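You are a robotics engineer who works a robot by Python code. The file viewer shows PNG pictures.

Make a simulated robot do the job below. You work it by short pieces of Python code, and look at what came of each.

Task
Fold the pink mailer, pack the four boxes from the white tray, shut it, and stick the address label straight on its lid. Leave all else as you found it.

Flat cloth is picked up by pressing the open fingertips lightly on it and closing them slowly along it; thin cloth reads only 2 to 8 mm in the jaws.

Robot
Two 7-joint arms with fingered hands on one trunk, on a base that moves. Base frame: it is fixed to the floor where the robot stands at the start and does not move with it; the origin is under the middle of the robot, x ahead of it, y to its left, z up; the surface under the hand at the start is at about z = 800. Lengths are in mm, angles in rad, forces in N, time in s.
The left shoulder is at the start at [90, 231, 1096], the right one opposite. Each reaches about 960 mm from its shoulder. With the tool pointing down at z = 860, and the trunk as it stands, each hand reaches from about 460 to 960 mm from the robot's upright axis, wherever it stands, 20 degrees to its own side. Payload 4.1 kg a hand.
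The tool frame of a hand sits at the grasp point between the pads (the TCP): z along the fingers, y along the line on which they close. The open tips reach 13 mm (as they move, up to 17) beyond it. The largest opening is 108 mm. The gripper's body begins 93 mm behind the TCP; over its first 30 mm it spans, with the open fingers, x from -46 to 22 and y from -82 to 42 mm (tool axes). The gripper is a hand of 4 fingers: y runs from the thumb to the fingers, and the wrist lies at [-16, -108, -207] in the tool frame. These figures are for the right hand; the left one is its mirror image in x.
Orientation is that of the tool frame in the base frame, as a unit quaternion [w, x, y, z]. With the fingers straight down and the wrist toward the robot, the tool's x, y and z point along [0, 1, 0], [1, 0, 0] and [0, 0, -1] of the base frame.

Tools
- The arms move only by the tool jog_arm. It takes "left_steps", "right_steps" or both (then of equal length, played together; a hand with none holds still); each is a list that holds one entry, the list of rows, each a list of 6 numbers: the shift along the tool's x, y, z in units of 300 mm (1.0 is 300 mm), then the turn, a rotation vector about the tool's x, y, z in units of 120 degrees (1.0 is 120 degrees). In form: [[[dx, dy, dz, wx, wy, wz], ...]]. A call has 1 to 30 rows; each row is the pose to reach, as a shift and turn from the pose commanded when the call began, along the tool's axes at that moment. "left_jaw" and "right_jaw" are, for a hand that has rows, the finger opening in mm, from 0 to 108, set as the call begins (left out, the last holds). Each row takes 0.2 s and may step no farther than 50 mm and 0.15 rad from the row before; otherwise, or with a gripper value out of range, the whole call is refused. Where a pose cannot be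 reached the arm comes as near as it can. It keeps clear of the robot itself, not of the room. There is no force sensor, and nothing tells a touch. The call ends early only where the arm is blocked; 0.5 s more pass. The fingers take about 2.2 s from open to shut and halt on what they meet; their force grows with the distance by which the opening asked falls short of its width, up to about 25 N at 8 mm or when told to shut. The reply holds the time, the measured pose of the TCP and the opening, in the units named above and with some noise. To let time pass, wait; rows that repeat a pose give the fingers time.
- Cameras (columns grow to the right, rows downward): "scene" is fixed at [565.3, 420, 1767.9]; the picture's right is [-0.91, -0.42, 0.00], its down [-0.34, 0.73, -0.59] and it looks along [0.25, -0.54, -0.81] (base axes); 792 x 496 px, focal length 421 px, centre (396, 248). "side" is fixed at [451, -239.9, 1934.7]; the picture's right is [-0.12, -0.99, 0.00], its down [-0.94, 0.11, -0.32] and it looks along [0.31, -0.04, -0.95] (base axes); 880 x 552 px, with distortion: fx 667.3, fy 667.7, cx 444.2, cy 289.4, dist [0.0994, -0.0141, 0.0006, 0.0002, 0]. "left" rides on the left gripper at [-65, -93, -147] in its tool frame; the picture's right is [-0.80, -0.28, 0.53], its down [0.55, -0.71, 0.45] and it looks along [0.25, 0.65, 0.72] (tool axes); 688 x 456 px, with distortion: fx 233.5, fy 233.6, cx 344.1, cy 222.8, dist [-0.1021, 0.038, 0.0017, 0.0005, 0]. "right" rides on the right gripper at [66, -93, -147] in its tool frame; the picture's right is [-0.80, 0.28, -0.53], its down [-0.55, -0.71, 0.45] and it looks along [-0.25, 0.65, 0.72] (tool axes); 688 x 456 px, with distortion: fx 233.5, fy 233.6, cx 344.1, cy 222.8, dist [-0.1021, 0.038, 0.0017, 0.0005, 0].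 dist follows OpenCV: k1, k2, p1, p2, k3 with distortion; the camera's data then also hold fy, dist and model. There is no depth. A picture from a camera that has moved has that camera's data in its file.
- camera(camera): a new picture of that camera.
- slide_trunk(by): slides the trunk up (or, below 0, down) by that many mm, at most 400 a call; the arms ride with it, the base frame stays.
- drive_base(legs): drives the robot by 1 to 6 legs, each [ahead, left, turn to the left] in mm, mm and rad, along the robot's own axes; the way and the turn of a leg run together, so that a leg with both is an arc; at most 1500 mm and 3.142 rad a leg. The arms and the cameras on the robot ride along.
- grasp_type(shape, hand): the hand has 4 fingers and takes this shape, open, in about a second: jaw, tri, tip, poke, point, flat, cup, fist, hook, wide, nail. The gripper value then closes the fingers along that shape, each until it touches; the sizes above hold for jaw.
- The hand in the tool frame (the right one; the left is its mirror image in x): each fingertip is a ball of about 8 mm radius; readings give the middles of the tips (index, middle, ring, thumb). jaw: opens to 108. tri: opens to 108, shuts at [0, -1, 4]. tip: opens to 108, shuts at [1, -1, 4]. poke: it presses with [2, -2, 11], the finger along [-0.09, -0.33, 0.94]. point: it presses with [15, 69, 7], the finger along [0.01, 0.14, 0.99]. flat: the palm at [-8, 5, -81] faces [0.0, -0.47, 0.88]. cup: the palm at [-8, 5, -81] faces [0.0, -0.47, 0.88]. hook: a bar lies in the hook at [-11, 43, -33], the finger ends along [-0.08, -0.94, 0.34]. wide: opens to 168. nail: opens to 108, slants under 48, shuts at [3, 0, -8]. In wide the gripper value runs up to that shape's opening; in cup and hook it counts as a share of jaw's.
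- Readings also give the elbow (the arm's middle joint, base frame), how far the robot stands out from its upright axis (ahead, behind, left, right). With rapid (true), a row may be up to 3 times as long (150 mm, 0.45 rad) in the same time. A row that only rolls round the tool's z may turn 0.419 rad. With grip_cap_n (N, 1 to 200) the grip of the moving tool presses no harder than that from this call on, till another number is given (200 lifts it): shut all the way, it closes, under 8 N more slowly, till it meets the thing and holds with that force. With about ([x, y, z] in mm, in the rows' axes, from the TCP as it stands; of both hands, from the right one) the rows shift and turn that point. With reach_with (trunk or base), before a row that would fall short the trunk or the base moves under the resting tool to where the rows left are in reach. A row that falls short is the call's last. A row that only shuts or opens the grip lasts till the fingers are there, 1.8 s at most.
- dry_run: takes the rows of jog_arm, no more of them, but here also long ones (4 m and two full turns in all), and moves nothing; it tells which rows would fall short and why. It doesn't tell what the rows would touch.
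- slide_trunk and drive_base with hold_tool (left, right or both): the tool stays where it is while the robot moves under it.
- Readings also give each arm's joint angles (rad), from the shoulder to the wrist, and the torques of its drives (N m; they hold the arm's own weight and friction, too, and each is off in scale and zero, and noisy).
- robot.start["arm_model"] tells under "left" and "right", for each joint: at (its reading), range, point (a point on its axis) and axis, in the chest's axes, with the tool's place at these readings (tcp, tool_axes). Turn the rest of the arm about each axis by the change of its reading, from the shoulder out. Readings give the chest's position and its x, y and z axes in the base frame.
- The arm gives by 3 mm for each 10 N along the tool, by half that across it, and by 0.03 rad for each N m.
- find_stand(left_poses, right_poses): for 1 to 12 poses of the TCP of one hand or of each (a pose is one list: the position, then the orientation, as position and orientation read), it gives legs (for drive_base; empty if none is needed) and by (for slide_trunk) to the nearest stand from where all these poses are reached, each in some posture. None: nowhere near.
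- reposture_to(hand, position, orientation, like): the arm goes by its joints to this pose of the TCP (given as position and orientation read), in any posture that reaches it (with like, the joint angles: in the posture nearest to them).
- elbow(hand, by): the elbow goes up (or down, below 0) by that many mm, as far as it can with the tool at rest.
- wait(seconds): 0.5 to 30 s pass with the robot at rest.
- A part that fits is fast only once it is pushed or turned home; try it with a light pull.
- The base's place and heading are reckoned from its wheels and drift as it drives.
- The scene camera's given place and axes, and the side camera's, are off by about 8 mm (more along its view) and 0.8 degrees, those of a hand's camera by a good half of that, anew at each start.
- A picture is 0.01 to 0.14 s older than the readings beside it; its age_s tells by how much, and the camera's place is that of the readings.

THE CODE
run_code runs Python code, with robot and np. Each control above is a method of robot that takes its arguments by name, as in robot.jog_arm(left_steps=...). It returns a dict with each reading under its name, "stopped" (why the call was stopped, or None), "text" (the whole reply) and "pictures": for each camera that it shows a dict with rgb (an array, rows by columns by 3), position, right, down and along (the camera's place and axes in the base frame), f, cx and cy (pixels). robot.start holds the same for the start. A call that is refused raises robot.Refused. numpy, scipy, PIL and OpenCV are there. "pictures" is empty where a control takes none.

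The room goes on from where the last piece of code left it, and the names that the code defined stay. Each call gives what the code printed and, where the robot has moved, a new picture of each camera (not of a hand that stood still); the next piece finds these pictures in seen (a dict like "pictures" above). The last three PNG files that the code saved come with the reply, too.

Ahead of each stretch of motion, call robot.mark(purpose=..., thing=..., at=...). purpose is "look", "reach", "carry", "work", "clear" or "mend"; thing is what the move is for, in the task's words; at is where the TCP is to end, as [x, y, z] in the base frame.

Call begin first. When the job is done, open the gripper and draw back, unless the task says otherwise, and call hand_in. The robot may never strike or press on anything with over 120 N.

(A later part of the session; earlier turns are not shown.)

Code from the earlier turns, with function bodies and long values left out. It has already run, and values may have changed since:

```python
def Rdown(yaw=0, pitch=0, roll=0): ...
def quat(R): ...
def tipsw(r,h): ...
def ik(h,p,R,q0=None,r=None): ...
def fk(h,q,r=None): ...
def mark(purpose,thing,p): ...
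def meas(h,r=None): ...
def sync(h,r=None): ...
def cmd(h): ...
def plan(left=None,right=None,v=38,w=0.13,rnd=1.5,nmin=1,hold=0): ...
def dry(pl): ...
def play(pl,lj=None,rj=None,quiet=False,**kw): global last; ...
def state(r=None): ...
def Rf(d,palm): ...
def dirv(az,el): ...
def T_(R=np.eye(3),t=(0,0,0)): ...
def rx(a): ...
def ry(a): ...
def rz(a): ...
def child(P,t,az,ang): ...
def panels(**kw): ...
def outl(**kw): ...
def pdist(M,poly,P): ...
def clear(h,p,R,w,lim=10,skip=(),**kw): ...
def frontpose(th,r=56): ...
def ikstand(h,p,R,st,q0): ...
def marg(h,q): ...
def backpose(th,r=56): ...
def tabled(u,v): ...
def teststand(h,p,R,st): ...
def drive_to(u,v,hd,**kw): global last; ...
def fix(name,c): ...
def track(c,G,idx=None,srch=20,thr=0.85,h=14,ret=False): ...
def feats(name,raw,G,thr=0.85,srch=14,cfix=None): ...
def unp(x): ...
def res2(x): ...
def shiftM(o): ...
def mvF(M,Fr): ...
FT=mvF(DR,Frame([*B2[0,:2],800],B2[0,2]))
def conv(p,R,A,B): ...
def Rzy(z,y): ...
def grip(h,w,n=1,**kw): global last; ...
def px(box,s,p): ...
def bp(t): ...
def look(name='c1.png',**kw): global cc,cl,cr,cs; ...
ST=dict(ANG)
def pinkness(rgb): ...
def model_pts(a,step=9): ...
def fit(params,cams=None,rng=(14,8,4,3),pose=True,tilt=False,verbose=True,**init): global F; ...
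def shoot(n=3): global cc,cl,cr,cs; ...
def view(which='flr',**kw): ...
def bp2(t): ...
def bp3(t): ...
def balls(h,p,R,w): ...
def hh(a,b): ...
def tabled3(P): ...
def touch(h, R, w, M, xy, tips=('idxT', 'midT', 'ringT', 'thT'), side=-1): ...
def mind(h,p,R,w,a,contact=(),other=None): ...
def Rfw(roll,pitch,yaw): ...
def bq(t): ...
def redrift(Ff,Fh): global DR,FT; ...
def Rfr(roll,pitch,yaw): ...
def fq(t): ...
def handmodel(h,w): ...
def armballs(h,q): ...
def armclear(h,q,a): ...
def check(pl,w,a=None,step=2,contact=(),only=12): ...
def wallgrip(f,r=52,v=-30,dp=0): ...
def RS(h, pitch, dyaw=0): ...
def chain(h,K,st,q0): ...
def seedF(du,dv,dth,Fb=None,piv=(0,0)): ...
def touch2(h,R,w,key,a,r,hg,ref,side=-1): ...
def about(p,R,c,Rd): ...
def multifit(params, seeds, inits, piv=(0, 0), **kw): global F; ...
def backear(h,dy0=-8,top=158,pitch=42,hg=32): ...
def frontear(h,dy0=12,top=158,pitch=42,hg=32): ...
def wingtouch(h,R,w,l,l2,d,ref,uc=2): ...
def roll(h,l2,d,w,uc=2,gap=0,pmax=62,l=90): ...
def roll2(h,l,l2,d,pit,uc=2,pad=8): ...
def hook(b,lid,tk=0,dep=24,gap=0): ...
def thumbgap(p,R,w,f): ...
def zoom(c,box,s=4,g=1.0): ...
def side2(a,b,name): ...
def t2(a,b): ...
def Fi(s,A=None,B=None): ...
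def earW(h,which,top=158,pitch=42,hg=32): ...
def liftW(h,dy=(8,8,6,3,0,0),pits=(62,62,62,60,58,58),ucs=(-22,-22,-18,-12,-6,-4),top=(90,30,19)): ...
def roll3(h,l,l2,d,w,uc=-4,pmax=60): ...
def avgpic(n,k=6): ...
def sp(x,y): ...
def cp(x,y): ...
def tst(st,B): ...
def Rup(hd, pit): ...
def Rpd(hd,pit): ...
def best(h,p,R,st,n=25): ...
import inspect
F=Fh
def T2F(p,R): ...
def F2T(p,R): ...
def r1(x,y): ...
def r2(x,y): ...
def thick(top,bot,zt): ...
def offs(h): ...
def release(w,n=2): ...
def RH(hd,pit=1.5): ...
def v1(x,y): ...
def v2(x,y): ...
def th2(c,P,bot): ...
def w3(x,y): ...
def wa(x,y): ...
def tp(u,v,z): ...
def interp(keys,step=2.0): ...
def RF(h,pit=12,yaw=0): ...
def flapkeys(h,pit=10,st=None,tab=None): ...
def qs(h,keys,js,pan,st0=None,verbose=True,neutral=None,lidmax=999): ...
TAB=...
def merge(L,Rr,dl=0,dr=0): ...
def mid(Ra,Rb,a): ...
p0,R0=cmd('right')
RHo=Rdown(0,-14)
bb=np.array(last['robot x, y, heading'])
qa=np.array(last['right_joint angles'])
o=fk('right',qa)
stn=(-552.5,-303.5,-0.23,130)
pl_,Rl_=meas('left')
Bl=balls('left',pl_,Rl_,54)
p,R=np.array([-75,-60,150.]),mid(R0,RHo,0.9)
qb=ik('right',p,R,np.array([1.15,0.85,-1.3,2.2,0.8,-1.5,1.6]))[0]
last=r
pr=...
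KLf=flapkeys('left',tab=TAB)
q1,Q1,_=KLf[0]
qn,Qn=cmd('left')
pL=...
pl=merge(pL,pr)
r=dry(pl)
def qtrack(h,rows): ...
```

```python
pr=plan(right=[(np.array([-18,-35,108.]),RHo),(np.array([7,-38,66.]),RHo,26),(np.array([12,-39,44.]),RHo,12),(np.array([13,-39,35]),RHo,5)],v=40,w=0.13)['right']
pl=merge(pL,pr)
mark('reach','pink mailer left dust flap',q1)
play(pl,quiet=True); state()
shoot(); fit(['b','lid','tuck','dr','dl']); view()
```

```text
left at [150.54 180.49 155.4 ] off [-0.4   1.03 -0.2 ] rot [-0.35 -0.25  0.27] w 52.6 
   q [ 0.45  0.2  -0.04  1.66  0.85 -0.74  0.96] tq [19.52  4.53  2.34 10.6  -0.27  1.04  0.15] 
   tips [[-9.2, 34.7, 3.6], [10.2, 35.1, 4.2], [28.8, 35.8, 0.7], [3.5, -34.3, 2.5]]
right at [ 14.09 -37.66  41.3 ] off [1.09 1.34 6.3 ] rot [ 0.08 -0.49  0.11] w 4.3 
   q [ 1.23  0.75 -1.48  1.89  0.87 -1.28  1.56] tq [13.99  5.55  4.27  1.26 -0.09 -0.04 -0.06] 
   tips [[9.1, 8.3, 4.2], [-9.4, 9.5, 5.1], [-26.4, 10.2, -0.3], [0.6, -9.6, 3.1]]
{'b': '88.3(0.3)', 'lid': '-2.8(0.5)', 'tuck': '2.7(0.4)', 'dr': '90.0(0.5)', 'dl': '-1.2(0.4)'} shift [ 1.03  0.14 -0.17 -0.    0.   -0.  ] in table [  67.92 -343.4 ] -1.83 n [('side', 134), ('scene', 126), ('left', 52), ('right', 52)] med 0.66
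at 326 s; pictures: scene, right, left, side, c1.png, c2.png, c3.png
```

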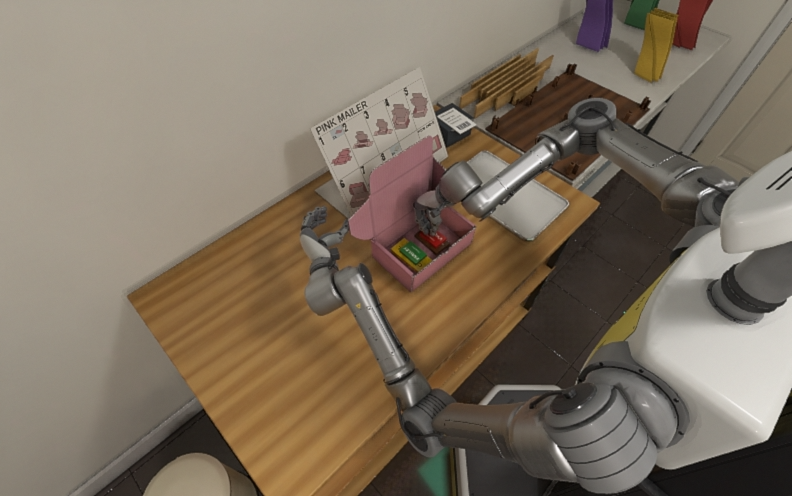

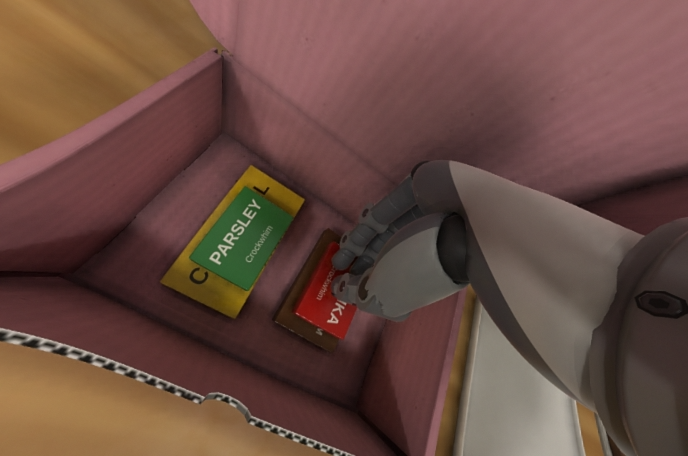

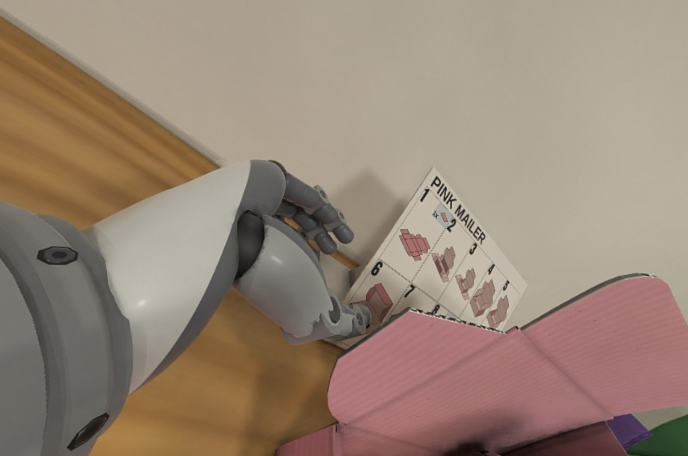

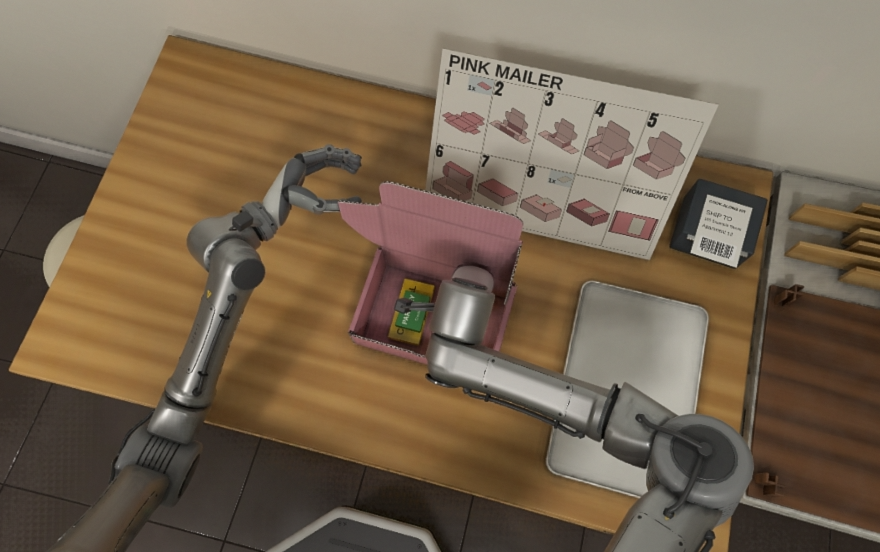

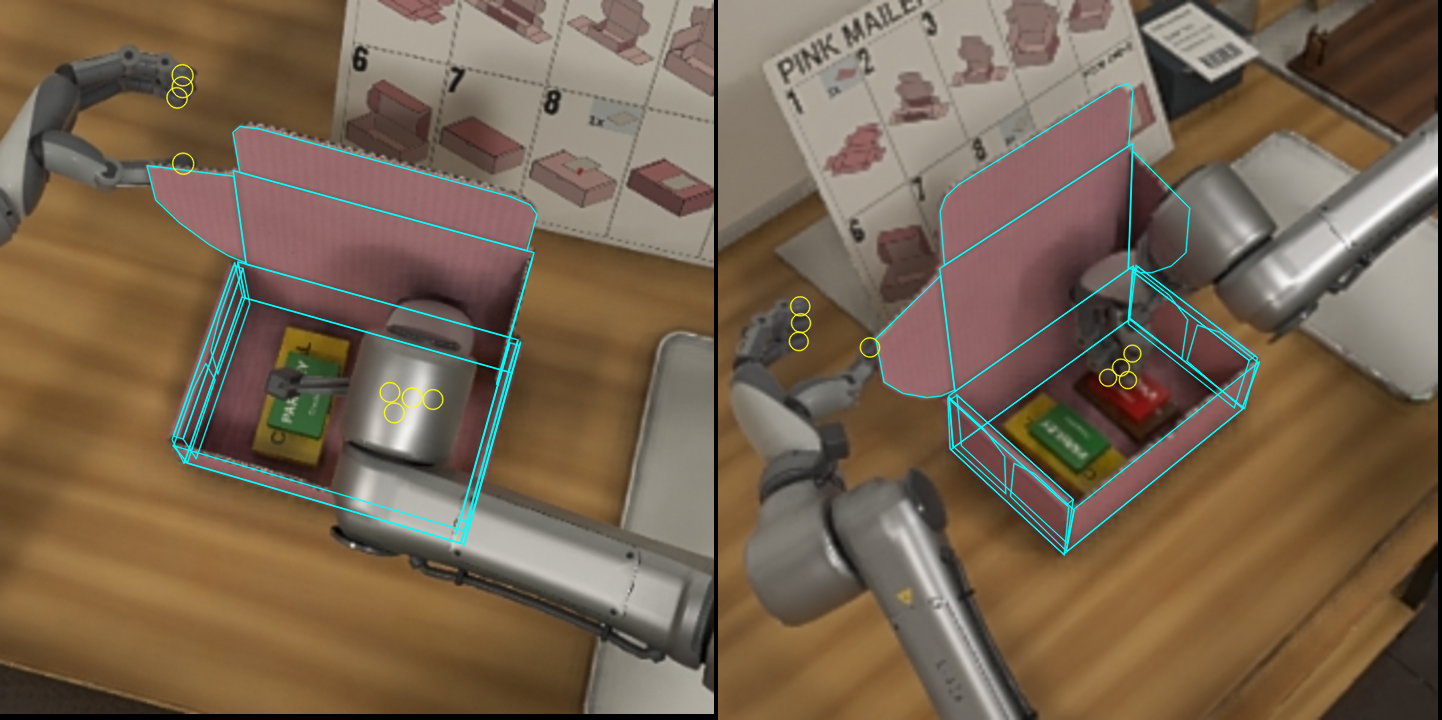

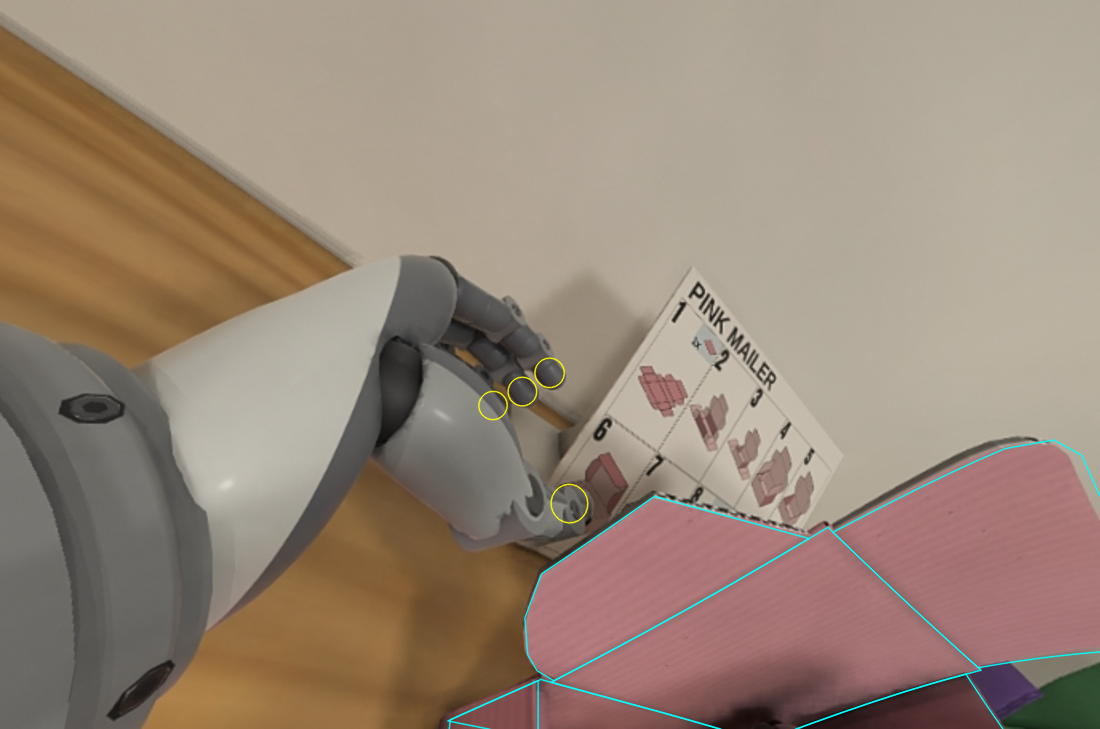

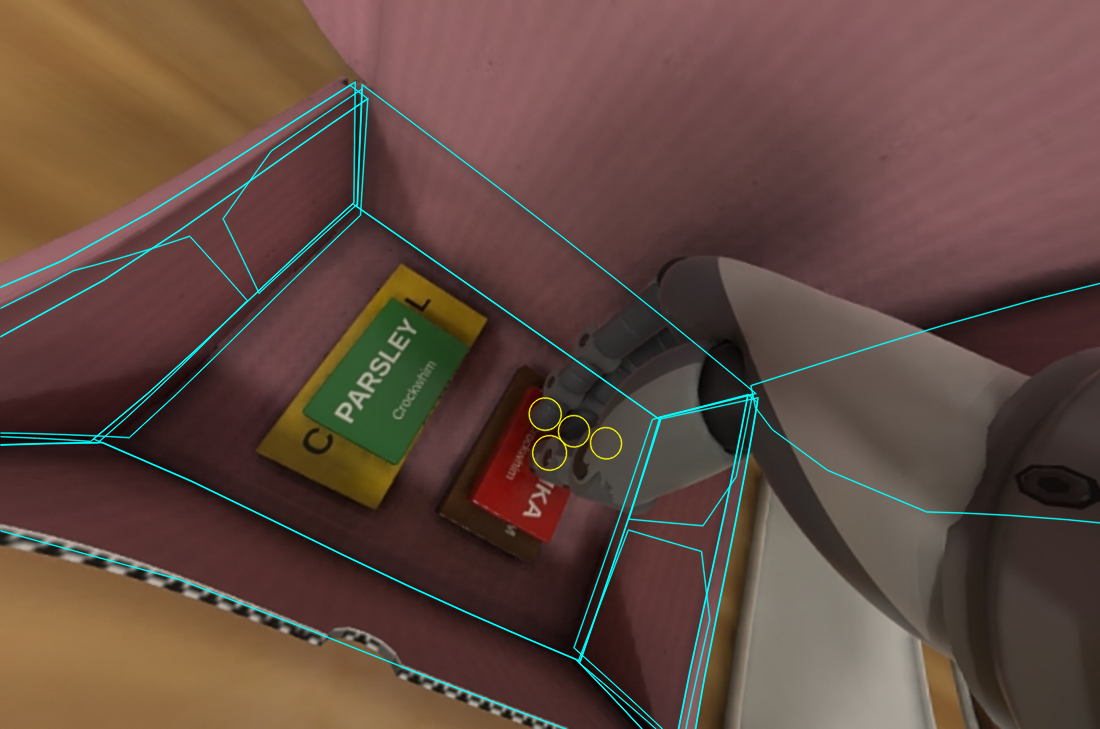

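```python
KLf=flapkeys('left',tab=TAB)
pL=plan(left=[(p,R) for p,R,_ in KLf[1:8]],v=20,w=0.12,rnd=0.5)
qtrack('left',pL['left'])
r=dry(pL)
if 'short' not in r['text']:
    mark('work','pink mailer left dust flap',KLf[-1][0])
    play(pL,quiet=True); state()
    shoot(); multifit(['lid','tuck','dl'],[(0,0,0)],[dict(dl=113,lid=0),dict(dl=100,lid=4),dict(dl=10,lid=20)]); view()
```

```text
left 0 [ 0.43  0.36 -0.22  1.7   0.82 -0.6   1.16] 0.76
left 3 [ 0.34  0.46 -0.3   1.86  0.86 -0.58  1.22] 0.75
left 6 [ 0.49  0.59 -0.46  1.79  1.32 -0.54  0.96] 0.82
left 7 [ 0.51  0.57 -0.47  1.77  1.29 -0.54  0.98] 0.84
rows 8 every row is in reach
left fingertips at the last pose, as now bent (base frame): [[914.0, -199.0, 973.0], [917.0, -196.0, 954.0], [919.0, -190.0, 937.0], [852.0, -170.0, 961.0]]
left at [ 73.9  100.64 165.  ] off [ 0.69 -0.49 -0.14] rot [-0.19 -0.21 -0.06] w 57.7 
   q [ 0.45  0.35 -0.21  1.77  1.22 -0.81  0.85] tq [19.05  3.21  3.7  10.65  0.11  1.05  0.22] 
   tips [[-9.2, 34.7, 3.6], [10.2, 35.1, 4.2], [28.8, 35.8, 0.7], [3.9, -39.2, 2.9]]
right at [ 13.32 -37.59  41.6 ] off [1.23 1.51 6.6 ] rot [ 0.09 -0.49  0.11] w 3.7 
   q [ 1.23  0.75 -1.48  1.89  0.87 -1.28  1.56] tq [14.02  4.54  3.84  1.27  0.16 -0.01 -0.13] 
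   tips [[8.2, 8.4, 5.1], [-9.9, 10.0, 4.5], [-26.4, 10.2, -0.3], [0.6, -9.6, 3.1]]
{'lid': '-1.3(0.2)', 'tuck': '2.9(0.6)', 'dl': '116.6(0.3)'} shift [-0.05 -0.89  0.54 -0.    0.    0.  ] in table [  67.84 -344.29] -1.3 n [('side', 139), ('scene', 112), ('left', 78), ('right', 54)] med 0.73
at 328 s; pictures: scene, left, side, c1.png, c2.png, c3.png
```

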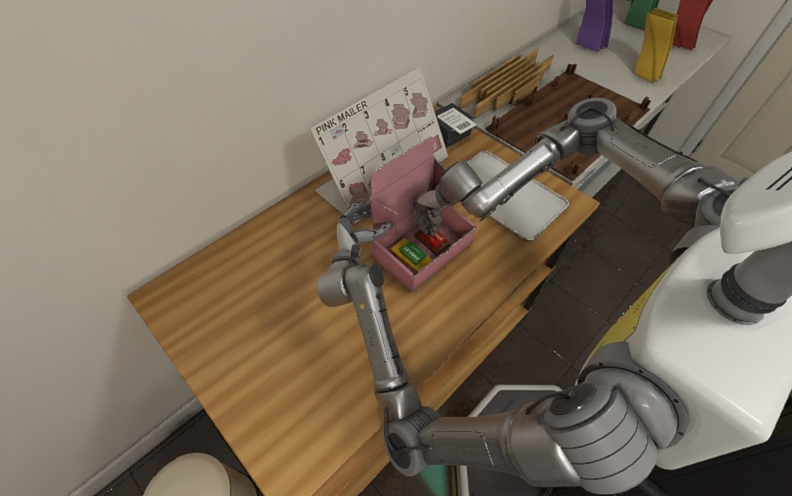

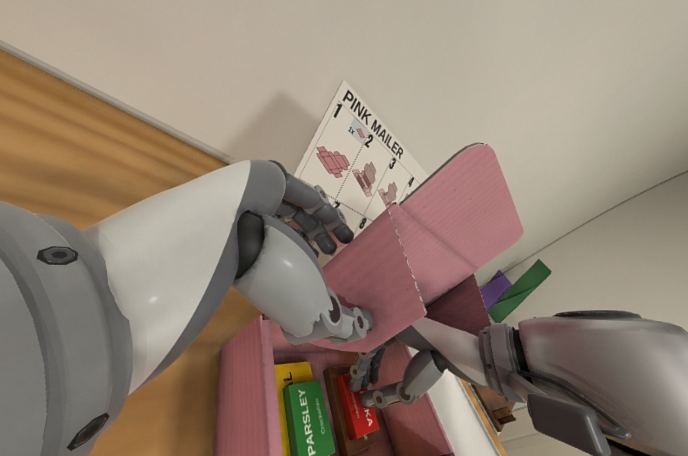

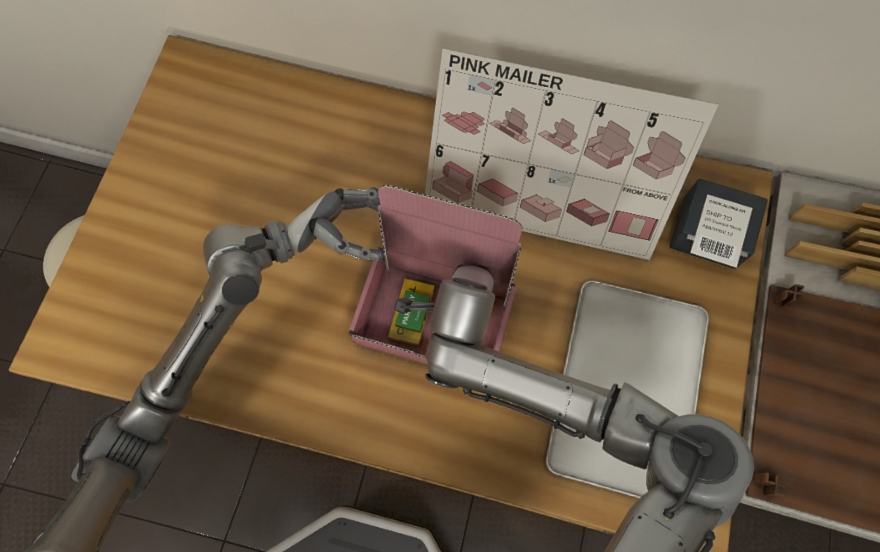

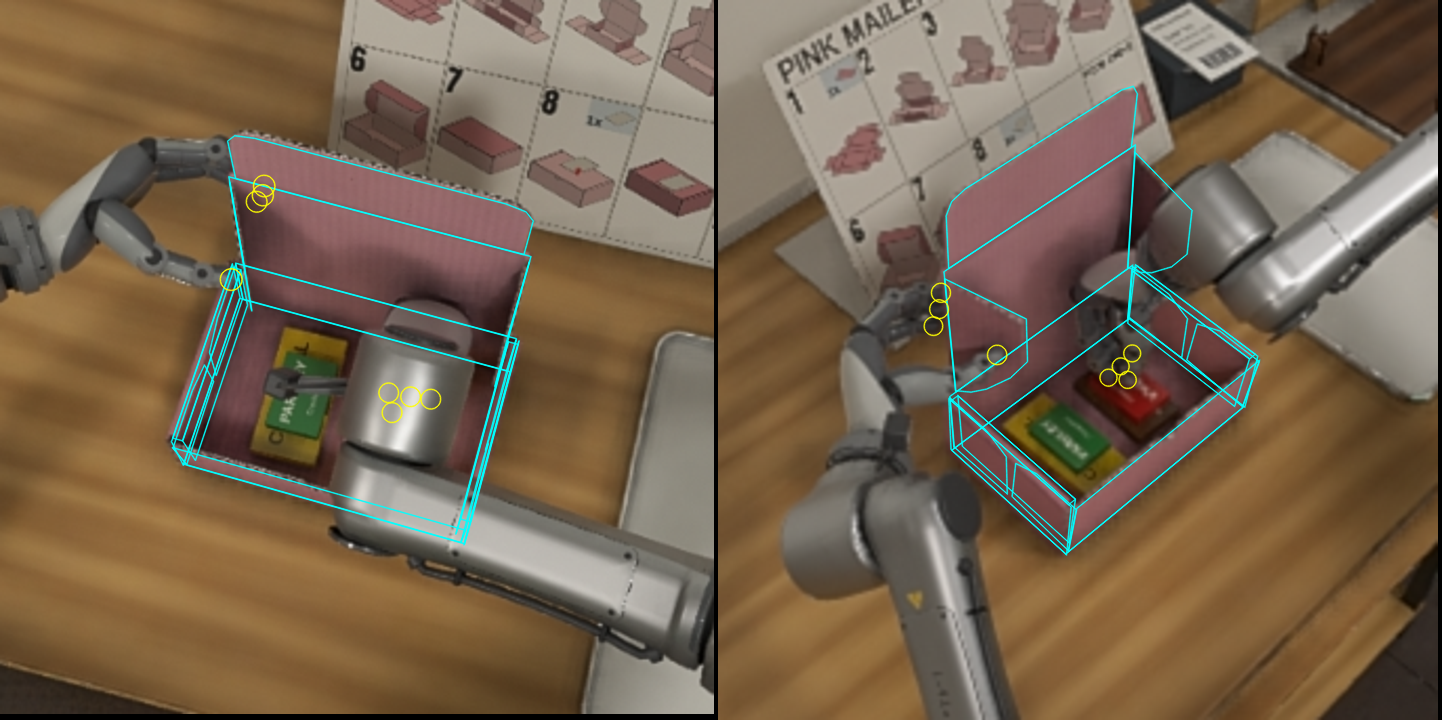

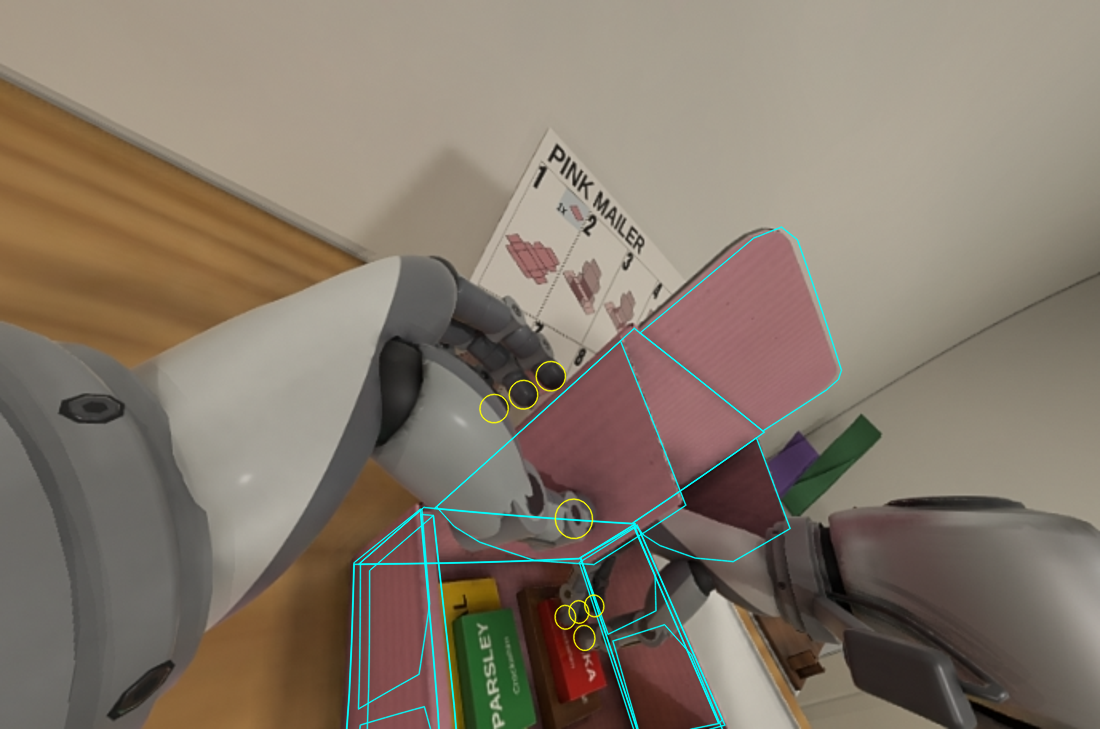

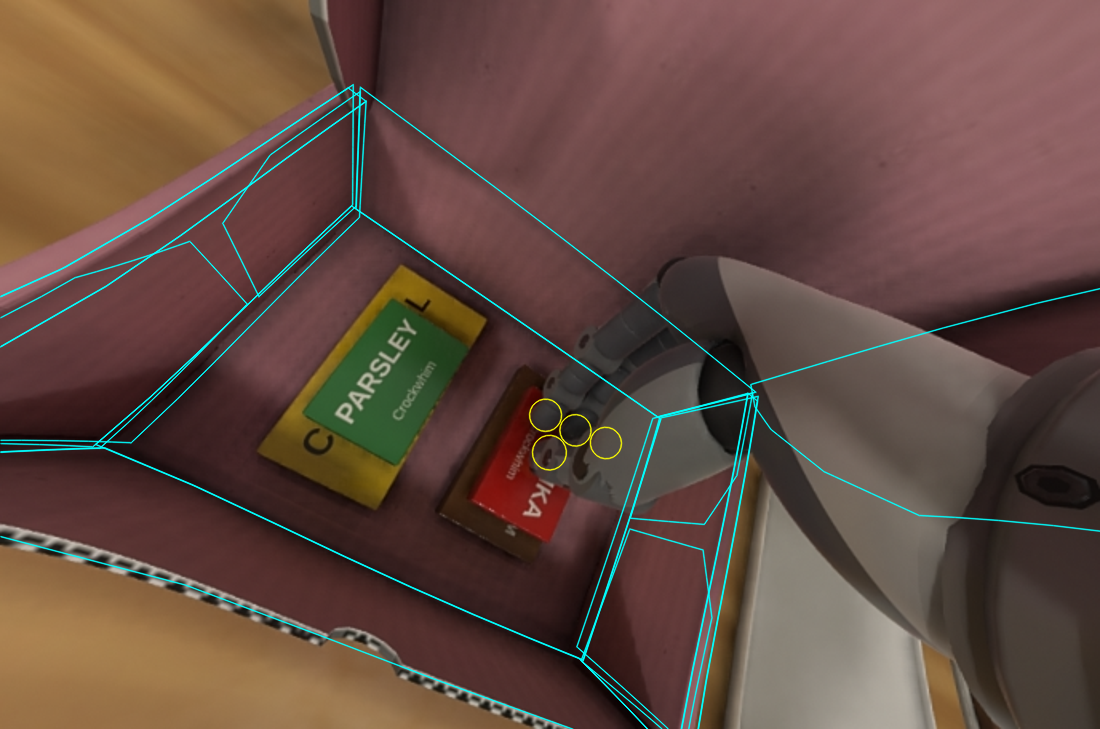

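```python
p0,R0=cmd('left')
rr=[(p0+np.array([11*a,-19*a,0]),R0) for a in np.linspace(0.12,1,9)]
rr+= [rr[-1]]*2
play({'left':rr},lj=0,quiet=True); state(); print([np.round(F.l(t),1) for t in tipsw(last,'left')])
shoot(); multifit(['lid','tuck','dl'],[(0,0,0)],[dict(dl=170,lid=-1),dict(dl=155,lid=-3),dict(dl=177,lid=0)])
if ST['dl']>166:
    p0,R0=cmd('left')
    rr=[(p0+np.array(d),R0) for d in [(0,0,0),(-2,1,0),(-5,4,0),(-9,9,0),(-12,16,0),(-15,27,0),(-18,45,0),(-22,70,0)]]
    mark('clear','pink mailer left dust flap',rr[-1][0])
    play({'left':rr},lj=54,quiet=True); state()
    shoot(); multifit(['lid','tuck','dl','dr'],[(0,0,0)],[dict(dl=100,lid=0),dict(dl=90,lid=-2)])
view()
```

```text
left at [ 84.66  81.92 164.4 ] off [-0.55 -0.42 -0.74] rot [-0.28 -0.07  0.11] w 10.7 
   q [ 0.47  0.31 -0.24  1.74  1.18 -0.79  0.86] tq [17.93  3.93  4.07 10.47 -0.08  0.67  0.17] 
   tips [[-8.4, 3.8, 3.8], [10.3, 5.1, 2.9], [26.3, 6.9, -0.3], [0.9, -18.3, 2.2]]
right at [ 12.91 -37.08  41.6 ] off [1.13 1.24 6.6 ] rot [ 0.24 -0.46  0.09] w 4.3 
   q [ 1.23  0.75 -1.48  1.89  0.87 -1.28  1.56] tq [14.29  4.98  3.84  1.06 -0.06 -0.14 -0.09] 
   tips [[8.8, 9.7, 4.3], [-9.9, 10.0, 4.5], [-26.4, 10.2, -0.3], [0.6, -9.6, 3.1]]
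[array([ 88.4,  76.7, 172. ]), array([ 89.8,  80.8, 153.8]), array([ 91.6,  86.6, 138.5]), array([ 66.3,  80. , 163.1])]
{'lid': '1.0(0.2)', 'tuck': '4.1(0.5)', 'dl': '170.1(0.4)'} shift [ 0.25  0.22 -0.27 -0.    0.    0.  ] in table [  68.1  -344.07] -1.57 n [('side', 126), ('scene', 113), ('left', 66), ('right', 64)] med 0.68
left at [ 60.79 153.61 165.5 ] off [-1.78  1.1   0.36] rot [-0.28 -0.08  0.24] w 54.2 
   q [ 0.4   0.43 -0.15  1.8   1.34 -0.83  0.79] tq [17.93  6.24  4.81  9.64  0.02  0.82  0.11] 
   tips [[-8.4, 33.6, 4.0], [10.0, 33.7, 4.4], [27.1, 34.7, -0.3], [3.0, -35.1, 2.8]]
right at [ 12.83 -37.25  41.6 ] off [1.13 1.25 6.6 ] rot [ 0.24 -0.46  0.09] w 4.9 
   q [ 1.23  0.75 -1.48  1.89  0.87 -1.28  1.56] tq [14.37  4.41  3.98  0.97 -0.01 -0.07 -0.08] 
   tips [[8.8, 9.7, 4.3], [-9.9, 10.0, 4.5], [-26.4, 10.2, -0.3], [0.6, -9.6, 3.1]]
{'lid': '-7.7(0.2)', 'tuck': '7.9(0.5)', 'dl': '90.4(0.4)', 'dr': '90.8(0.5)'} shift [ 0.06  0.    0.05 -0.    0.    0.  ] in table [  68.16 -344.07] -1.52 n [('side', 129), ('scene', 120), ('left', 92), ('right', 50)] med 0.68
at 336 s; pictures: scene, left, side, c1.png, c2.png, c3.png
```

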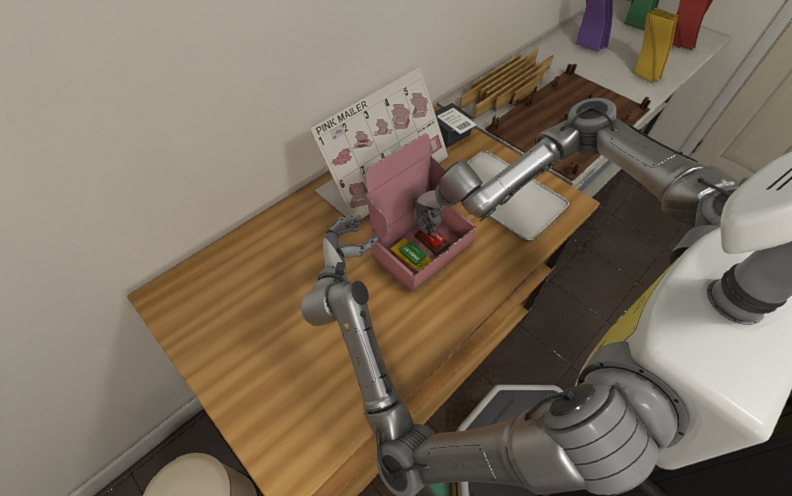

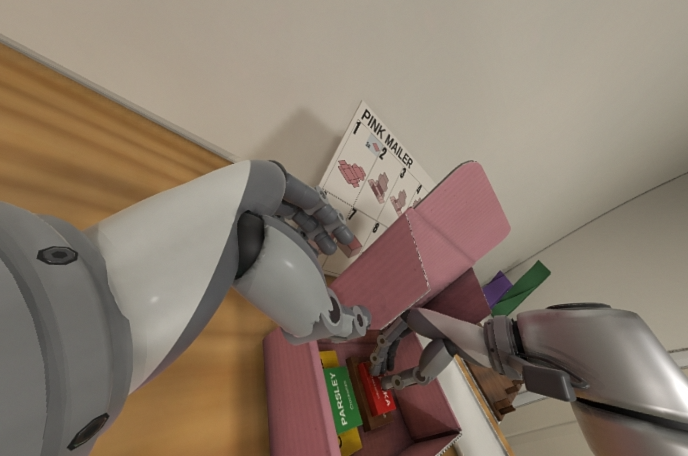

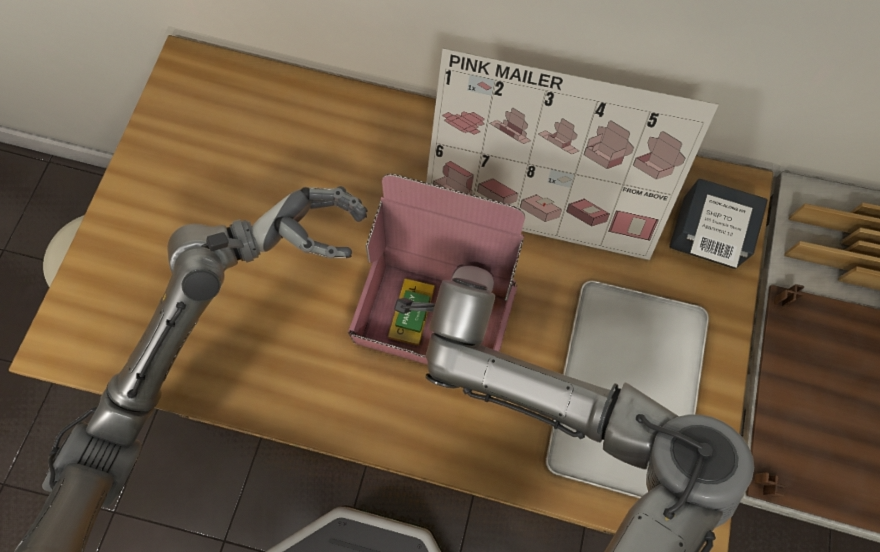

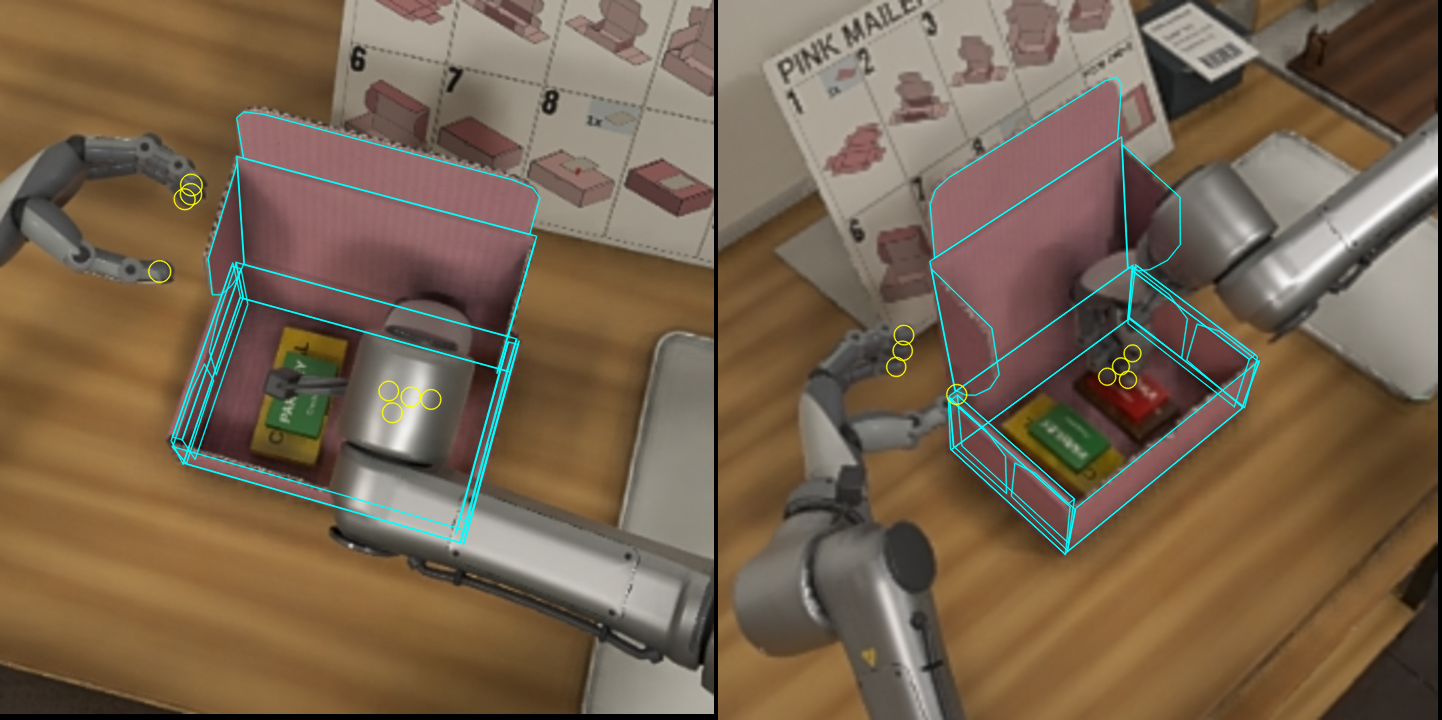

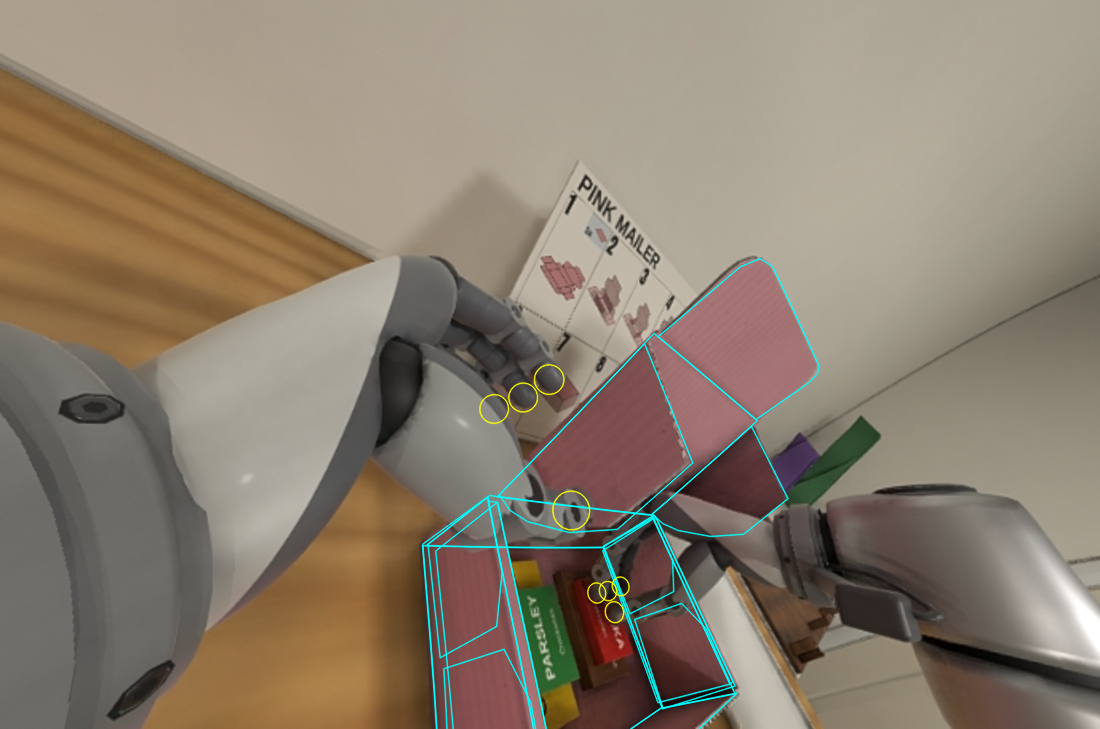

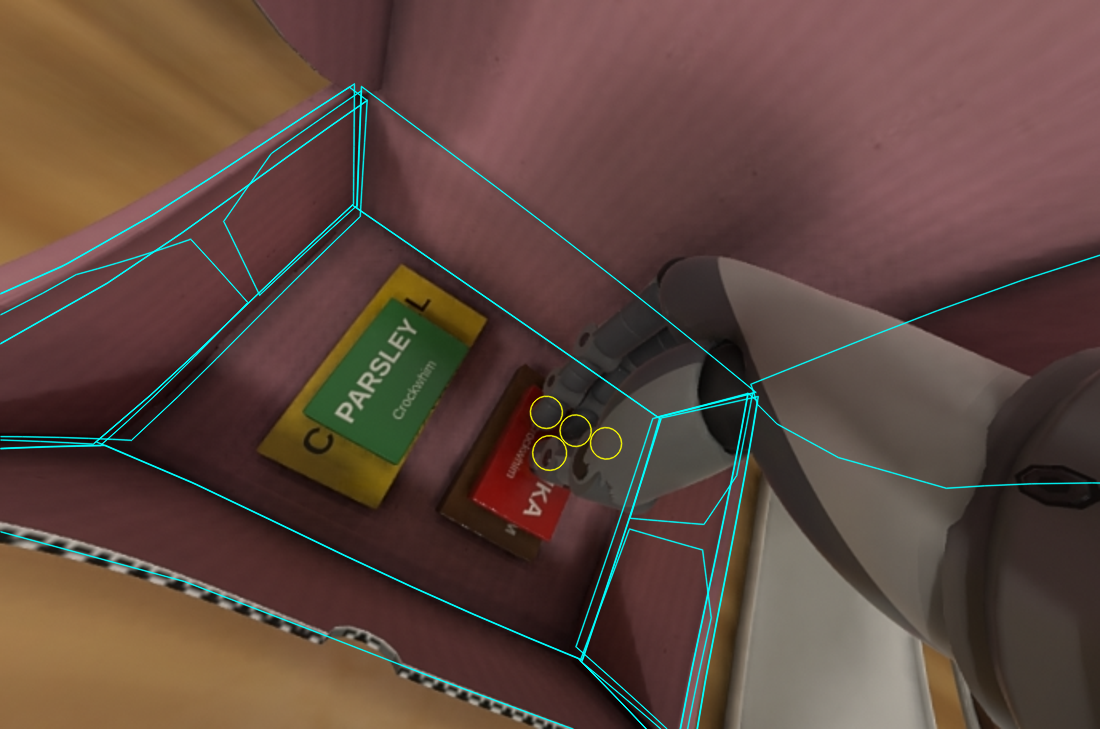

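```python
ST.update(f=87.5)
fit(['f','b','lid','tuck'])
def stPB(phi,beta,st=None):
    a=dict(ST if st is None else st); a['lid']=phi+90-a['b']; a['tuck']=beta; return a
W=74; TH=np.array([-4,-(W/2+8.3),3.0]); FI=np.array([0,W/2+8.0,4.0]); TL=73
def two(phi,beta,tc,nc,gap=9.5,v=4.0):
    # thumb centre at (tc,nc) on the tuck, fingertips on the lid/tuck outside
    a=stPB(phi,beta); P=panels(**a)
    T=(P['tuck'][0]@np.array([tc,0,-nc,1]))[:3]
    for pit in np.arange(80,-60,-0.25):
        R=Rdown(0,pit); p=T-R@TH; p[1]=v
        c=(p+R@FI)[None]
        d=min(pdist(P[q][0],P[q][1],c)[0][0] for q in ('lid','tuck'))
        if d<gap: break
    return p,R,pit
SEQ=[(56,10,47),(56,25,42),(56,40,36),(56,55,30),(56,70,24),(56,85,18),(56,97,14),(56,107,10)]
q=np.array(last['right_joint angles'])
for ph,be,ps in SEQ:
    p,R,pit=two(ph,be,TL+8.9*np.sin(np.radians(ps)),8.9*np.cos(np.radians(ps)))
    o=ik('right',p,R,q); q=o[0]
    print(ph,be,np.round(p),pit,np.round(q,2),round(marg('right',q),2),round(o[1],1))
for ph,be,tc in [(59,107,66),(63,106,56),(67,104,48)]:
    p,R,pit=two(ph,be,tc,9.5); o=ik('right',p,R,q); q=o[0]
    a=stPB(ph,be); tip=(panels(**a)['tuck'][0]@np.array([TL,0,0,1]))[:3]
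    print(ph,be,np.round(p),pit,np.round(q,2),round(marg('right',q),2),'tip',np.round(tip),'thumb',np.round(p+R@TH),clear('right',p,R,W,6,**a))
q=np.array(last['right_joint angles'])
for p,pit in [((-10,0,150),0),((0,0,260),15),((40,0,325),25),((75,0,320),25),((70,0,260),20),((70,0,260),10),((0,0,250),5),((-50,0,210),-10)]:
    o=ik('right',np.array(p,float),Rdown(0,pit),q); q=o[0]; print(p,pit,np.round(q,2),round(marg('right',q),2),round(o[1],1))
```

```text
{'f': '87.6(0.2)', 'b': '84.9(0.5)', 'lid': '-2.7(0.8)', 'tuck': '5.2(0.7)'} shift [-2.01  0.32 -0.28 -0.    0.   -0.  ] in table [  66.16 -343.69] -1.8 n [('side', 130), ('scene', 125), ('left', 94), ('right', 57)] med 0.71
56 10 [-68.   4. 186.] -21.75 [ 1.64  0.82 -1.54  2.12  1.37 -1.32  1.71] 0.49 0.0
56 25 [-73.   4. 178.] -8.75 [ 1.58  0.82 -1.58  2.27  1.03 -1.41  1.91] 0.34 0.0
56 40 [-75.   4. 168.] 4.25 [ 1.48  0.78 -1.62  2.36  0.69 -1.58  2.03] 0.25 0.0
56 55 [-74.   4. 158.] 16.75 [ 1.27  0.7  -1.58  2.38  0.31 -1.8   1.97] 0.21 0.0
56 70 [-70.   4. 148.] 28.5 [ 0.29  0.03 -0.79  2.18 -0.63 -1.56  0.71] 0.43 0.0
56 85 [-61.   4. 139.] 37.25 [ 0.22  0.09 -0.83  2.13 -0.77 -1.35  0.83] 0.48 0.0
56 97 [-50.   4. 130.] 39.0 [ 0.23  0.12 -0.83  2.08 -0.79 -1.29  0.89] 0.52 0.0
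56 107 [-36.   4. 123.] 35.5 [ 0.27  0.12 -0.81  2.06 -0.71 -1.33  0.87] 0.52 0.0
59 107 [-32.   4. 118.] 27.25 [ 0.32  0.08 -0.75  2.06 -0.56 -1.46  0.79] 0.48 tip [-63.   0.  85.] thumb [-71.   0.  94.] ['idxT-lid 1o', 'thT-tuck 0o']
63 106 [-30.   4. 113.] 21.25 [ 0.37  0.06 -0.71  2.05 -0.46 -1.56  0.75] 0.45 tip [-65.   0.  75.] thumb [-71.   0.  94.] ['idxT-lid 1o', 'thT-tuck 0o']
67 104 [-30.   4. 109.] 18.5 [ 0.38  0.05 -0.7   2.04 -0.42 -1.6   0.74] 0.41 tip [-67.   0.  65.] thumb [-72.   0.  91.] ['thT-f 5i', 'idxT-lid 1o', 'thT-tuck 0o']
(-10, 0, 150) 0 [ 1.4   0.77 -1.52  2.13  0.76 -1.44  1.81] 0.48 0.0
(0, 0, 260) 15 [ 1.59  0.84 -1.55  2.26  0.67 -1.54  1.9 ] 0.35 0.0
(40, 0, 325) 25 [ 1.63  0.86 -1.51  2.2   0.57 -1.54  1.84] 0.41 0.0
(75, 0, 320) 25 [ 1.56  0.83 -1.45  2.08  0.54 -1.49  1.75] 0.52 0.0
(70, 0, 260) 20 [ 1.46  0.79 -1.44  2.06  0.52 -1.48  1.74] 0.53 0.0
(70, 0, 260) 10 [ 1.56  0.81 -1.47  2.    0.79 -1.39  1.69] 0.61 0.0
(0, 0, 250) 5 [ 1.63  0.85 -1.54  2.19  0.9  -1.43  1.83] 0.42 0.0
(-50, 0, 210) -10 [ 1.64  0.85 -1.55  2.2   1.15 -1.37  1.81] 0.41 0.0
at 336 s; pictures: none, as the robot has not moved
```

```python
ST.update(b=86.5,lid=-5.0,tuck=5.5); fit(['lid','tuck'])
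def two(phi,beta,tc,nc,W,yaw=0,gap=9.3,vt=0.0):
    a=stPB(phi,beta); P=panels(**a)
    TH=np.array([-5.5,-(W/2+7.5),2.7]); FI=np.array([[9,W/2+7.5,4.0],[-10,W/2+8.3,4.0],[-28,W/2+8.3,0]])
    T=(P['tuck'][0]@np.array([tc,vt,-nc,1]))[:3]
    for pit in np.arange(70,-60,-0.25):
        R=Rdown(yaw,pit); p=T-R@TH
        c=p+FI@R.T
        d=min(pdist(P[q][0],P[q][1],c)[0].min() for q in ('lid','tuck'))
        if d<gap: break
    return p,R,pit
SEQ=[(56,10,47),(56,25,40),(56,40,33),(56,55,26),(56,70,18),(56,85,9),(56,97,2),(56,107,-5)]
for W,yaw in [(96,0),(96,18),(106,12)]:
  print('W',W,'yaw',yaw); q=np.array(last['right_joint angles'])
  for ph,be,ps in SEQ:
    p,R,pit=two(ph,be,TL+8.9*np.sin(np.radians(ps)),8.9*np.cos(np.radians(ps)),W,yaw)
    o=ik('right',p,R,q); q=o[0]
    print(ph,be,np.round(p),pit,np.round(q,2),round(marg('right',q),2),clear('right',p,R,W,5,**stPB(ph,be)))
  for ph,be,tc in [(59,107,65),(63,106,56),(67,104,48)]:
    p,R,pit=two(ph,be,tc,9.0,W,yaw); o=ik('right',p,R,q); q=o[0]
    print(ph,be,np.round(p),pit,np.round(q,2),round(marg('right',q),2),clear('right',p,R,W,5,**stPB(ph,be)))
```

```text
{'lid': '-5.3(0.2)', 'tuck': '6.9(0.5)'} shift [ 0.15  0.07 -0.01 -0.   -0.    0.  ] in table [  66.31 -343.62] -1.81 n [('side', 128), ('scene', 125), ('left', 93), ('right', 59)] med 0.71
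W 96 yaw 0
56 10 [-62.   6. 181.] -24.0 [ 1.63  0.8  -1.54  2.06  1.41 -1.31  1.66] 0.55 ['idxT-lid 1o', 'thT-tuck -0o']
56 25 [-66.   6. 171.] -13.75 [ 1.58  0.81 -1.56  2.19  1.14 -1.36  1.83] 0.42 ['idxT-lid 1o', 'thT-tuck -0o']
56 40 [-66.   6. 161.] -4.0 [ 1.5   0.79 -1.58  2.28  0.87 -1.46  1.94] 0.33 ['idxT-lid 1o', 'thT-tuck -0o']
56 55 [-63.   6. 150.] 4.75 [ 1.41  0.76 -1.6   2.31  0.63 -1.58  1.98] 0.3 ['idxT-lid 1o', 'thT-tuck -0o']
56 70 [-56.   6. 139.] 11.5 [ 1.28  0.72 -1.56  2.3   0.41 -1.68  1.94] 0.31 ['idxT-lid 1o', 'thT-tuck -0o']
56 85 [-44.   5. 128.] 15.5 [ 1.11  0.67 -1.46  2.24  0.23 -1.73  1.8 ] 0.28 ['idxT-lid 2o', 'thT-tuck -0o']
56 97 [-32.   6. 119.] 15.75 [ 1.03  0.64 -1.38  2.19  0.18 -1.71  1.71] 0.3 ['idxT-lid 1o', 'thT-tuck 0o']
56 107 [-20.   6. 113.] 14.25 [ 1.03  0.64 -1.37  2.15  0.21 -1.67  1.69] 0.34 ['idxT-lid 2o', 'thT-tuck 0o']
59 107 [-19.   5. 109.] 12.0 [ 1.09  0.67 -1.42  2.14  0.3  -1.63  1.74] 0.38 ['idxT-lid 1o', 'thT-tuck 0o']
63 106 [-18.   6. 106.] 10.5 [ 1.12  0.68 -1.44  2.14  0.34 -1.61  1.76] 0.4 ['idxT-lid 2o', 'thT-tuck 0o']
67 104 [-19.   6. 104.] 9.75 [ 1.13  0.68 -1.45  2.14  0.35 -1.6   1.77] 0.41 ['thT-f 3i', 'idxT-lid 1o', 'thT-tuck 0o']
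W 96 yaw 18
56 10 [-65.  22. 183.] -21.25 [ 1.6   0.78 -1.5   2.07  1.35 -1.27  1.39] 0.54 ['idxT-lid 1o', 'thT-tuck -0o']
56 25 [-70.  22. 174.] -10.75 [ 1.51  0.81 -1.5   2.21  1.04 -1.29  1.54] 0.4 ['idxT-lid 1o', 'thT-tuck -0o']
56 40 [-71.  22. 164.] -0.75 [ 1.39  0.81 -1.49  2.3   0.74 -1.36  1.63] 0.31 ['idxT-lid 1o', 'thT-tuck -1o']
56 55 [-68.  22. 154.] 8.5 [ 1.22  0.79 -1.45  2.33  0.44 -1.45  1.62] 0.28 ['idxT-lid 1o', 'thT-tuck -1o']
56 70 [-61.  22. 143.] 15.75 [ 1.    0.73 -1.34  2.31  0.19 -1.5   1.49] 0.3 ['idxT-lid 2o', 'thT-tuck -1o']
56 85 [-50.  21. 132.] 19.75 [ 0.82  0.65 -1.2   2.26  0.04 -1.48  1.32] 0.35 ['idxT-lid 1o', 'thT-tuck -1o']
56 97 [-38.  21. 123.] 20.25 [ 0.73  0.6  -1.11  2.21  0.01 -1.45  1.21] 0.4 ['idxT-lid 2o', 'thT-tuck -1o']
56 107 [-26.  21. 116.] 18.5 [ 0.75  0.59 -1.1   2.17  0.06 -1.42  1.2 ] 0.44 ['idxT-lid 2o', 'thT-tuck -1o']
59 107 [-24.  22. 113.] 15.75 [ 0.82  0.63 -1.16  2.16  0.14 -1.42  1.26] 0.45 ['idxT-lid 2o', 'thT-tuck -0o']
63 106 [-23.  22. 109.] 13.25 [ 0.9   0.67 -1.23  2.15  0.21 -1.4   1.34] 0.46 ['idxT-lid 1o', 'thT-tuck -0o']
67 104 [-24.  22. 106.] 12.0 [ 0.94  0.69 -1.26  2.15  0.25 -1.39  1.37] 0.46 ['thT-f 4i', 'idxT-lid 1o', 'thT-tuck -0o']
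W 106 yaw 12
56 10 [-60.  17. 179.] -23.5 [ 1.61  0.77 -1.52  2.04  1.39 -1.28  1.45] 0.57 ['idxT-lid 1o', 'thT-tuck -0o']
56 25 [-63.  18. 170.] -14.0 [ 1.55  0.8  -1.53  2.16  1.13 -1.3   1.6 ] 0.45 ['idxT-lid 1o', 'thT-tuck -0o']
56 40 [-64.  18. 159.] -5.0 [ 1.45  0.8  -1.52  2.25  0.86 -1.37  1.7 ] 0.36 ['idxT-lid 1o', 'thT-tuck -0o']
56 55 [-60.  18. 149.] 3.0 [ 1.33  0.78 -1.51  2.29  0.61 -1.45  1.73] 0.32 ['idxT-lid 2o', 'thT-tuck -1o']
56 70 [-53.  18. 137.] 9.0 [ 1.19  0.75 -1.46  2.28  0.41 -1.51  1.68] 0.33 ['idxT-lid 1o', 'thT-tuck -1o']
56 85 [-41.  18. 126.] 12.25 [ 1.07  0.72 -1.39  2.23  0.28 -1.52  1.59] 0.38 ['idxT-lid 1o', 'thT-tuck -1o']
56 97 [-29.  18. 117.] 12.75 [ 1.02  0.7  -1.34  2.19  0.25 -1.49  1.53] 0.42 ['idxT-lid 2o', 'thT-tuck -0o']
56 107 [-17.  18. 111.] 11.25 [ 1.03  0.69 -1.33  2.14  0.29 -1.46  1.52] 0.47 ['idxT-lid 2o', 'thT-tuck -0o']
59 107 [-15.  18. 108.] 9.5 [ 1.05  0.7  -1.35  2.13  0.34 -1.44  1.52] 0.48 ['idxT-lid 1o', 'thT-tuck -0o']
63 106 [-15.  18. 105.] 8.25 [ 1.07  0.7  -1.36  2.12  0.37 -1.43  1.53] 0.49 ['idxT-lid 1o', 'thT-tuck -0o']
67 104 [-17.  18. 103.] 8.0 [ 1.07  0.7  -1.36  2.12  0.37 -1.43  1.53] 0.49 ['thT-f 4i', 'idxT-lid 2o', 'thT-tuck -0o']
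at 336 s; pictures: none, as the robot has not moved
```

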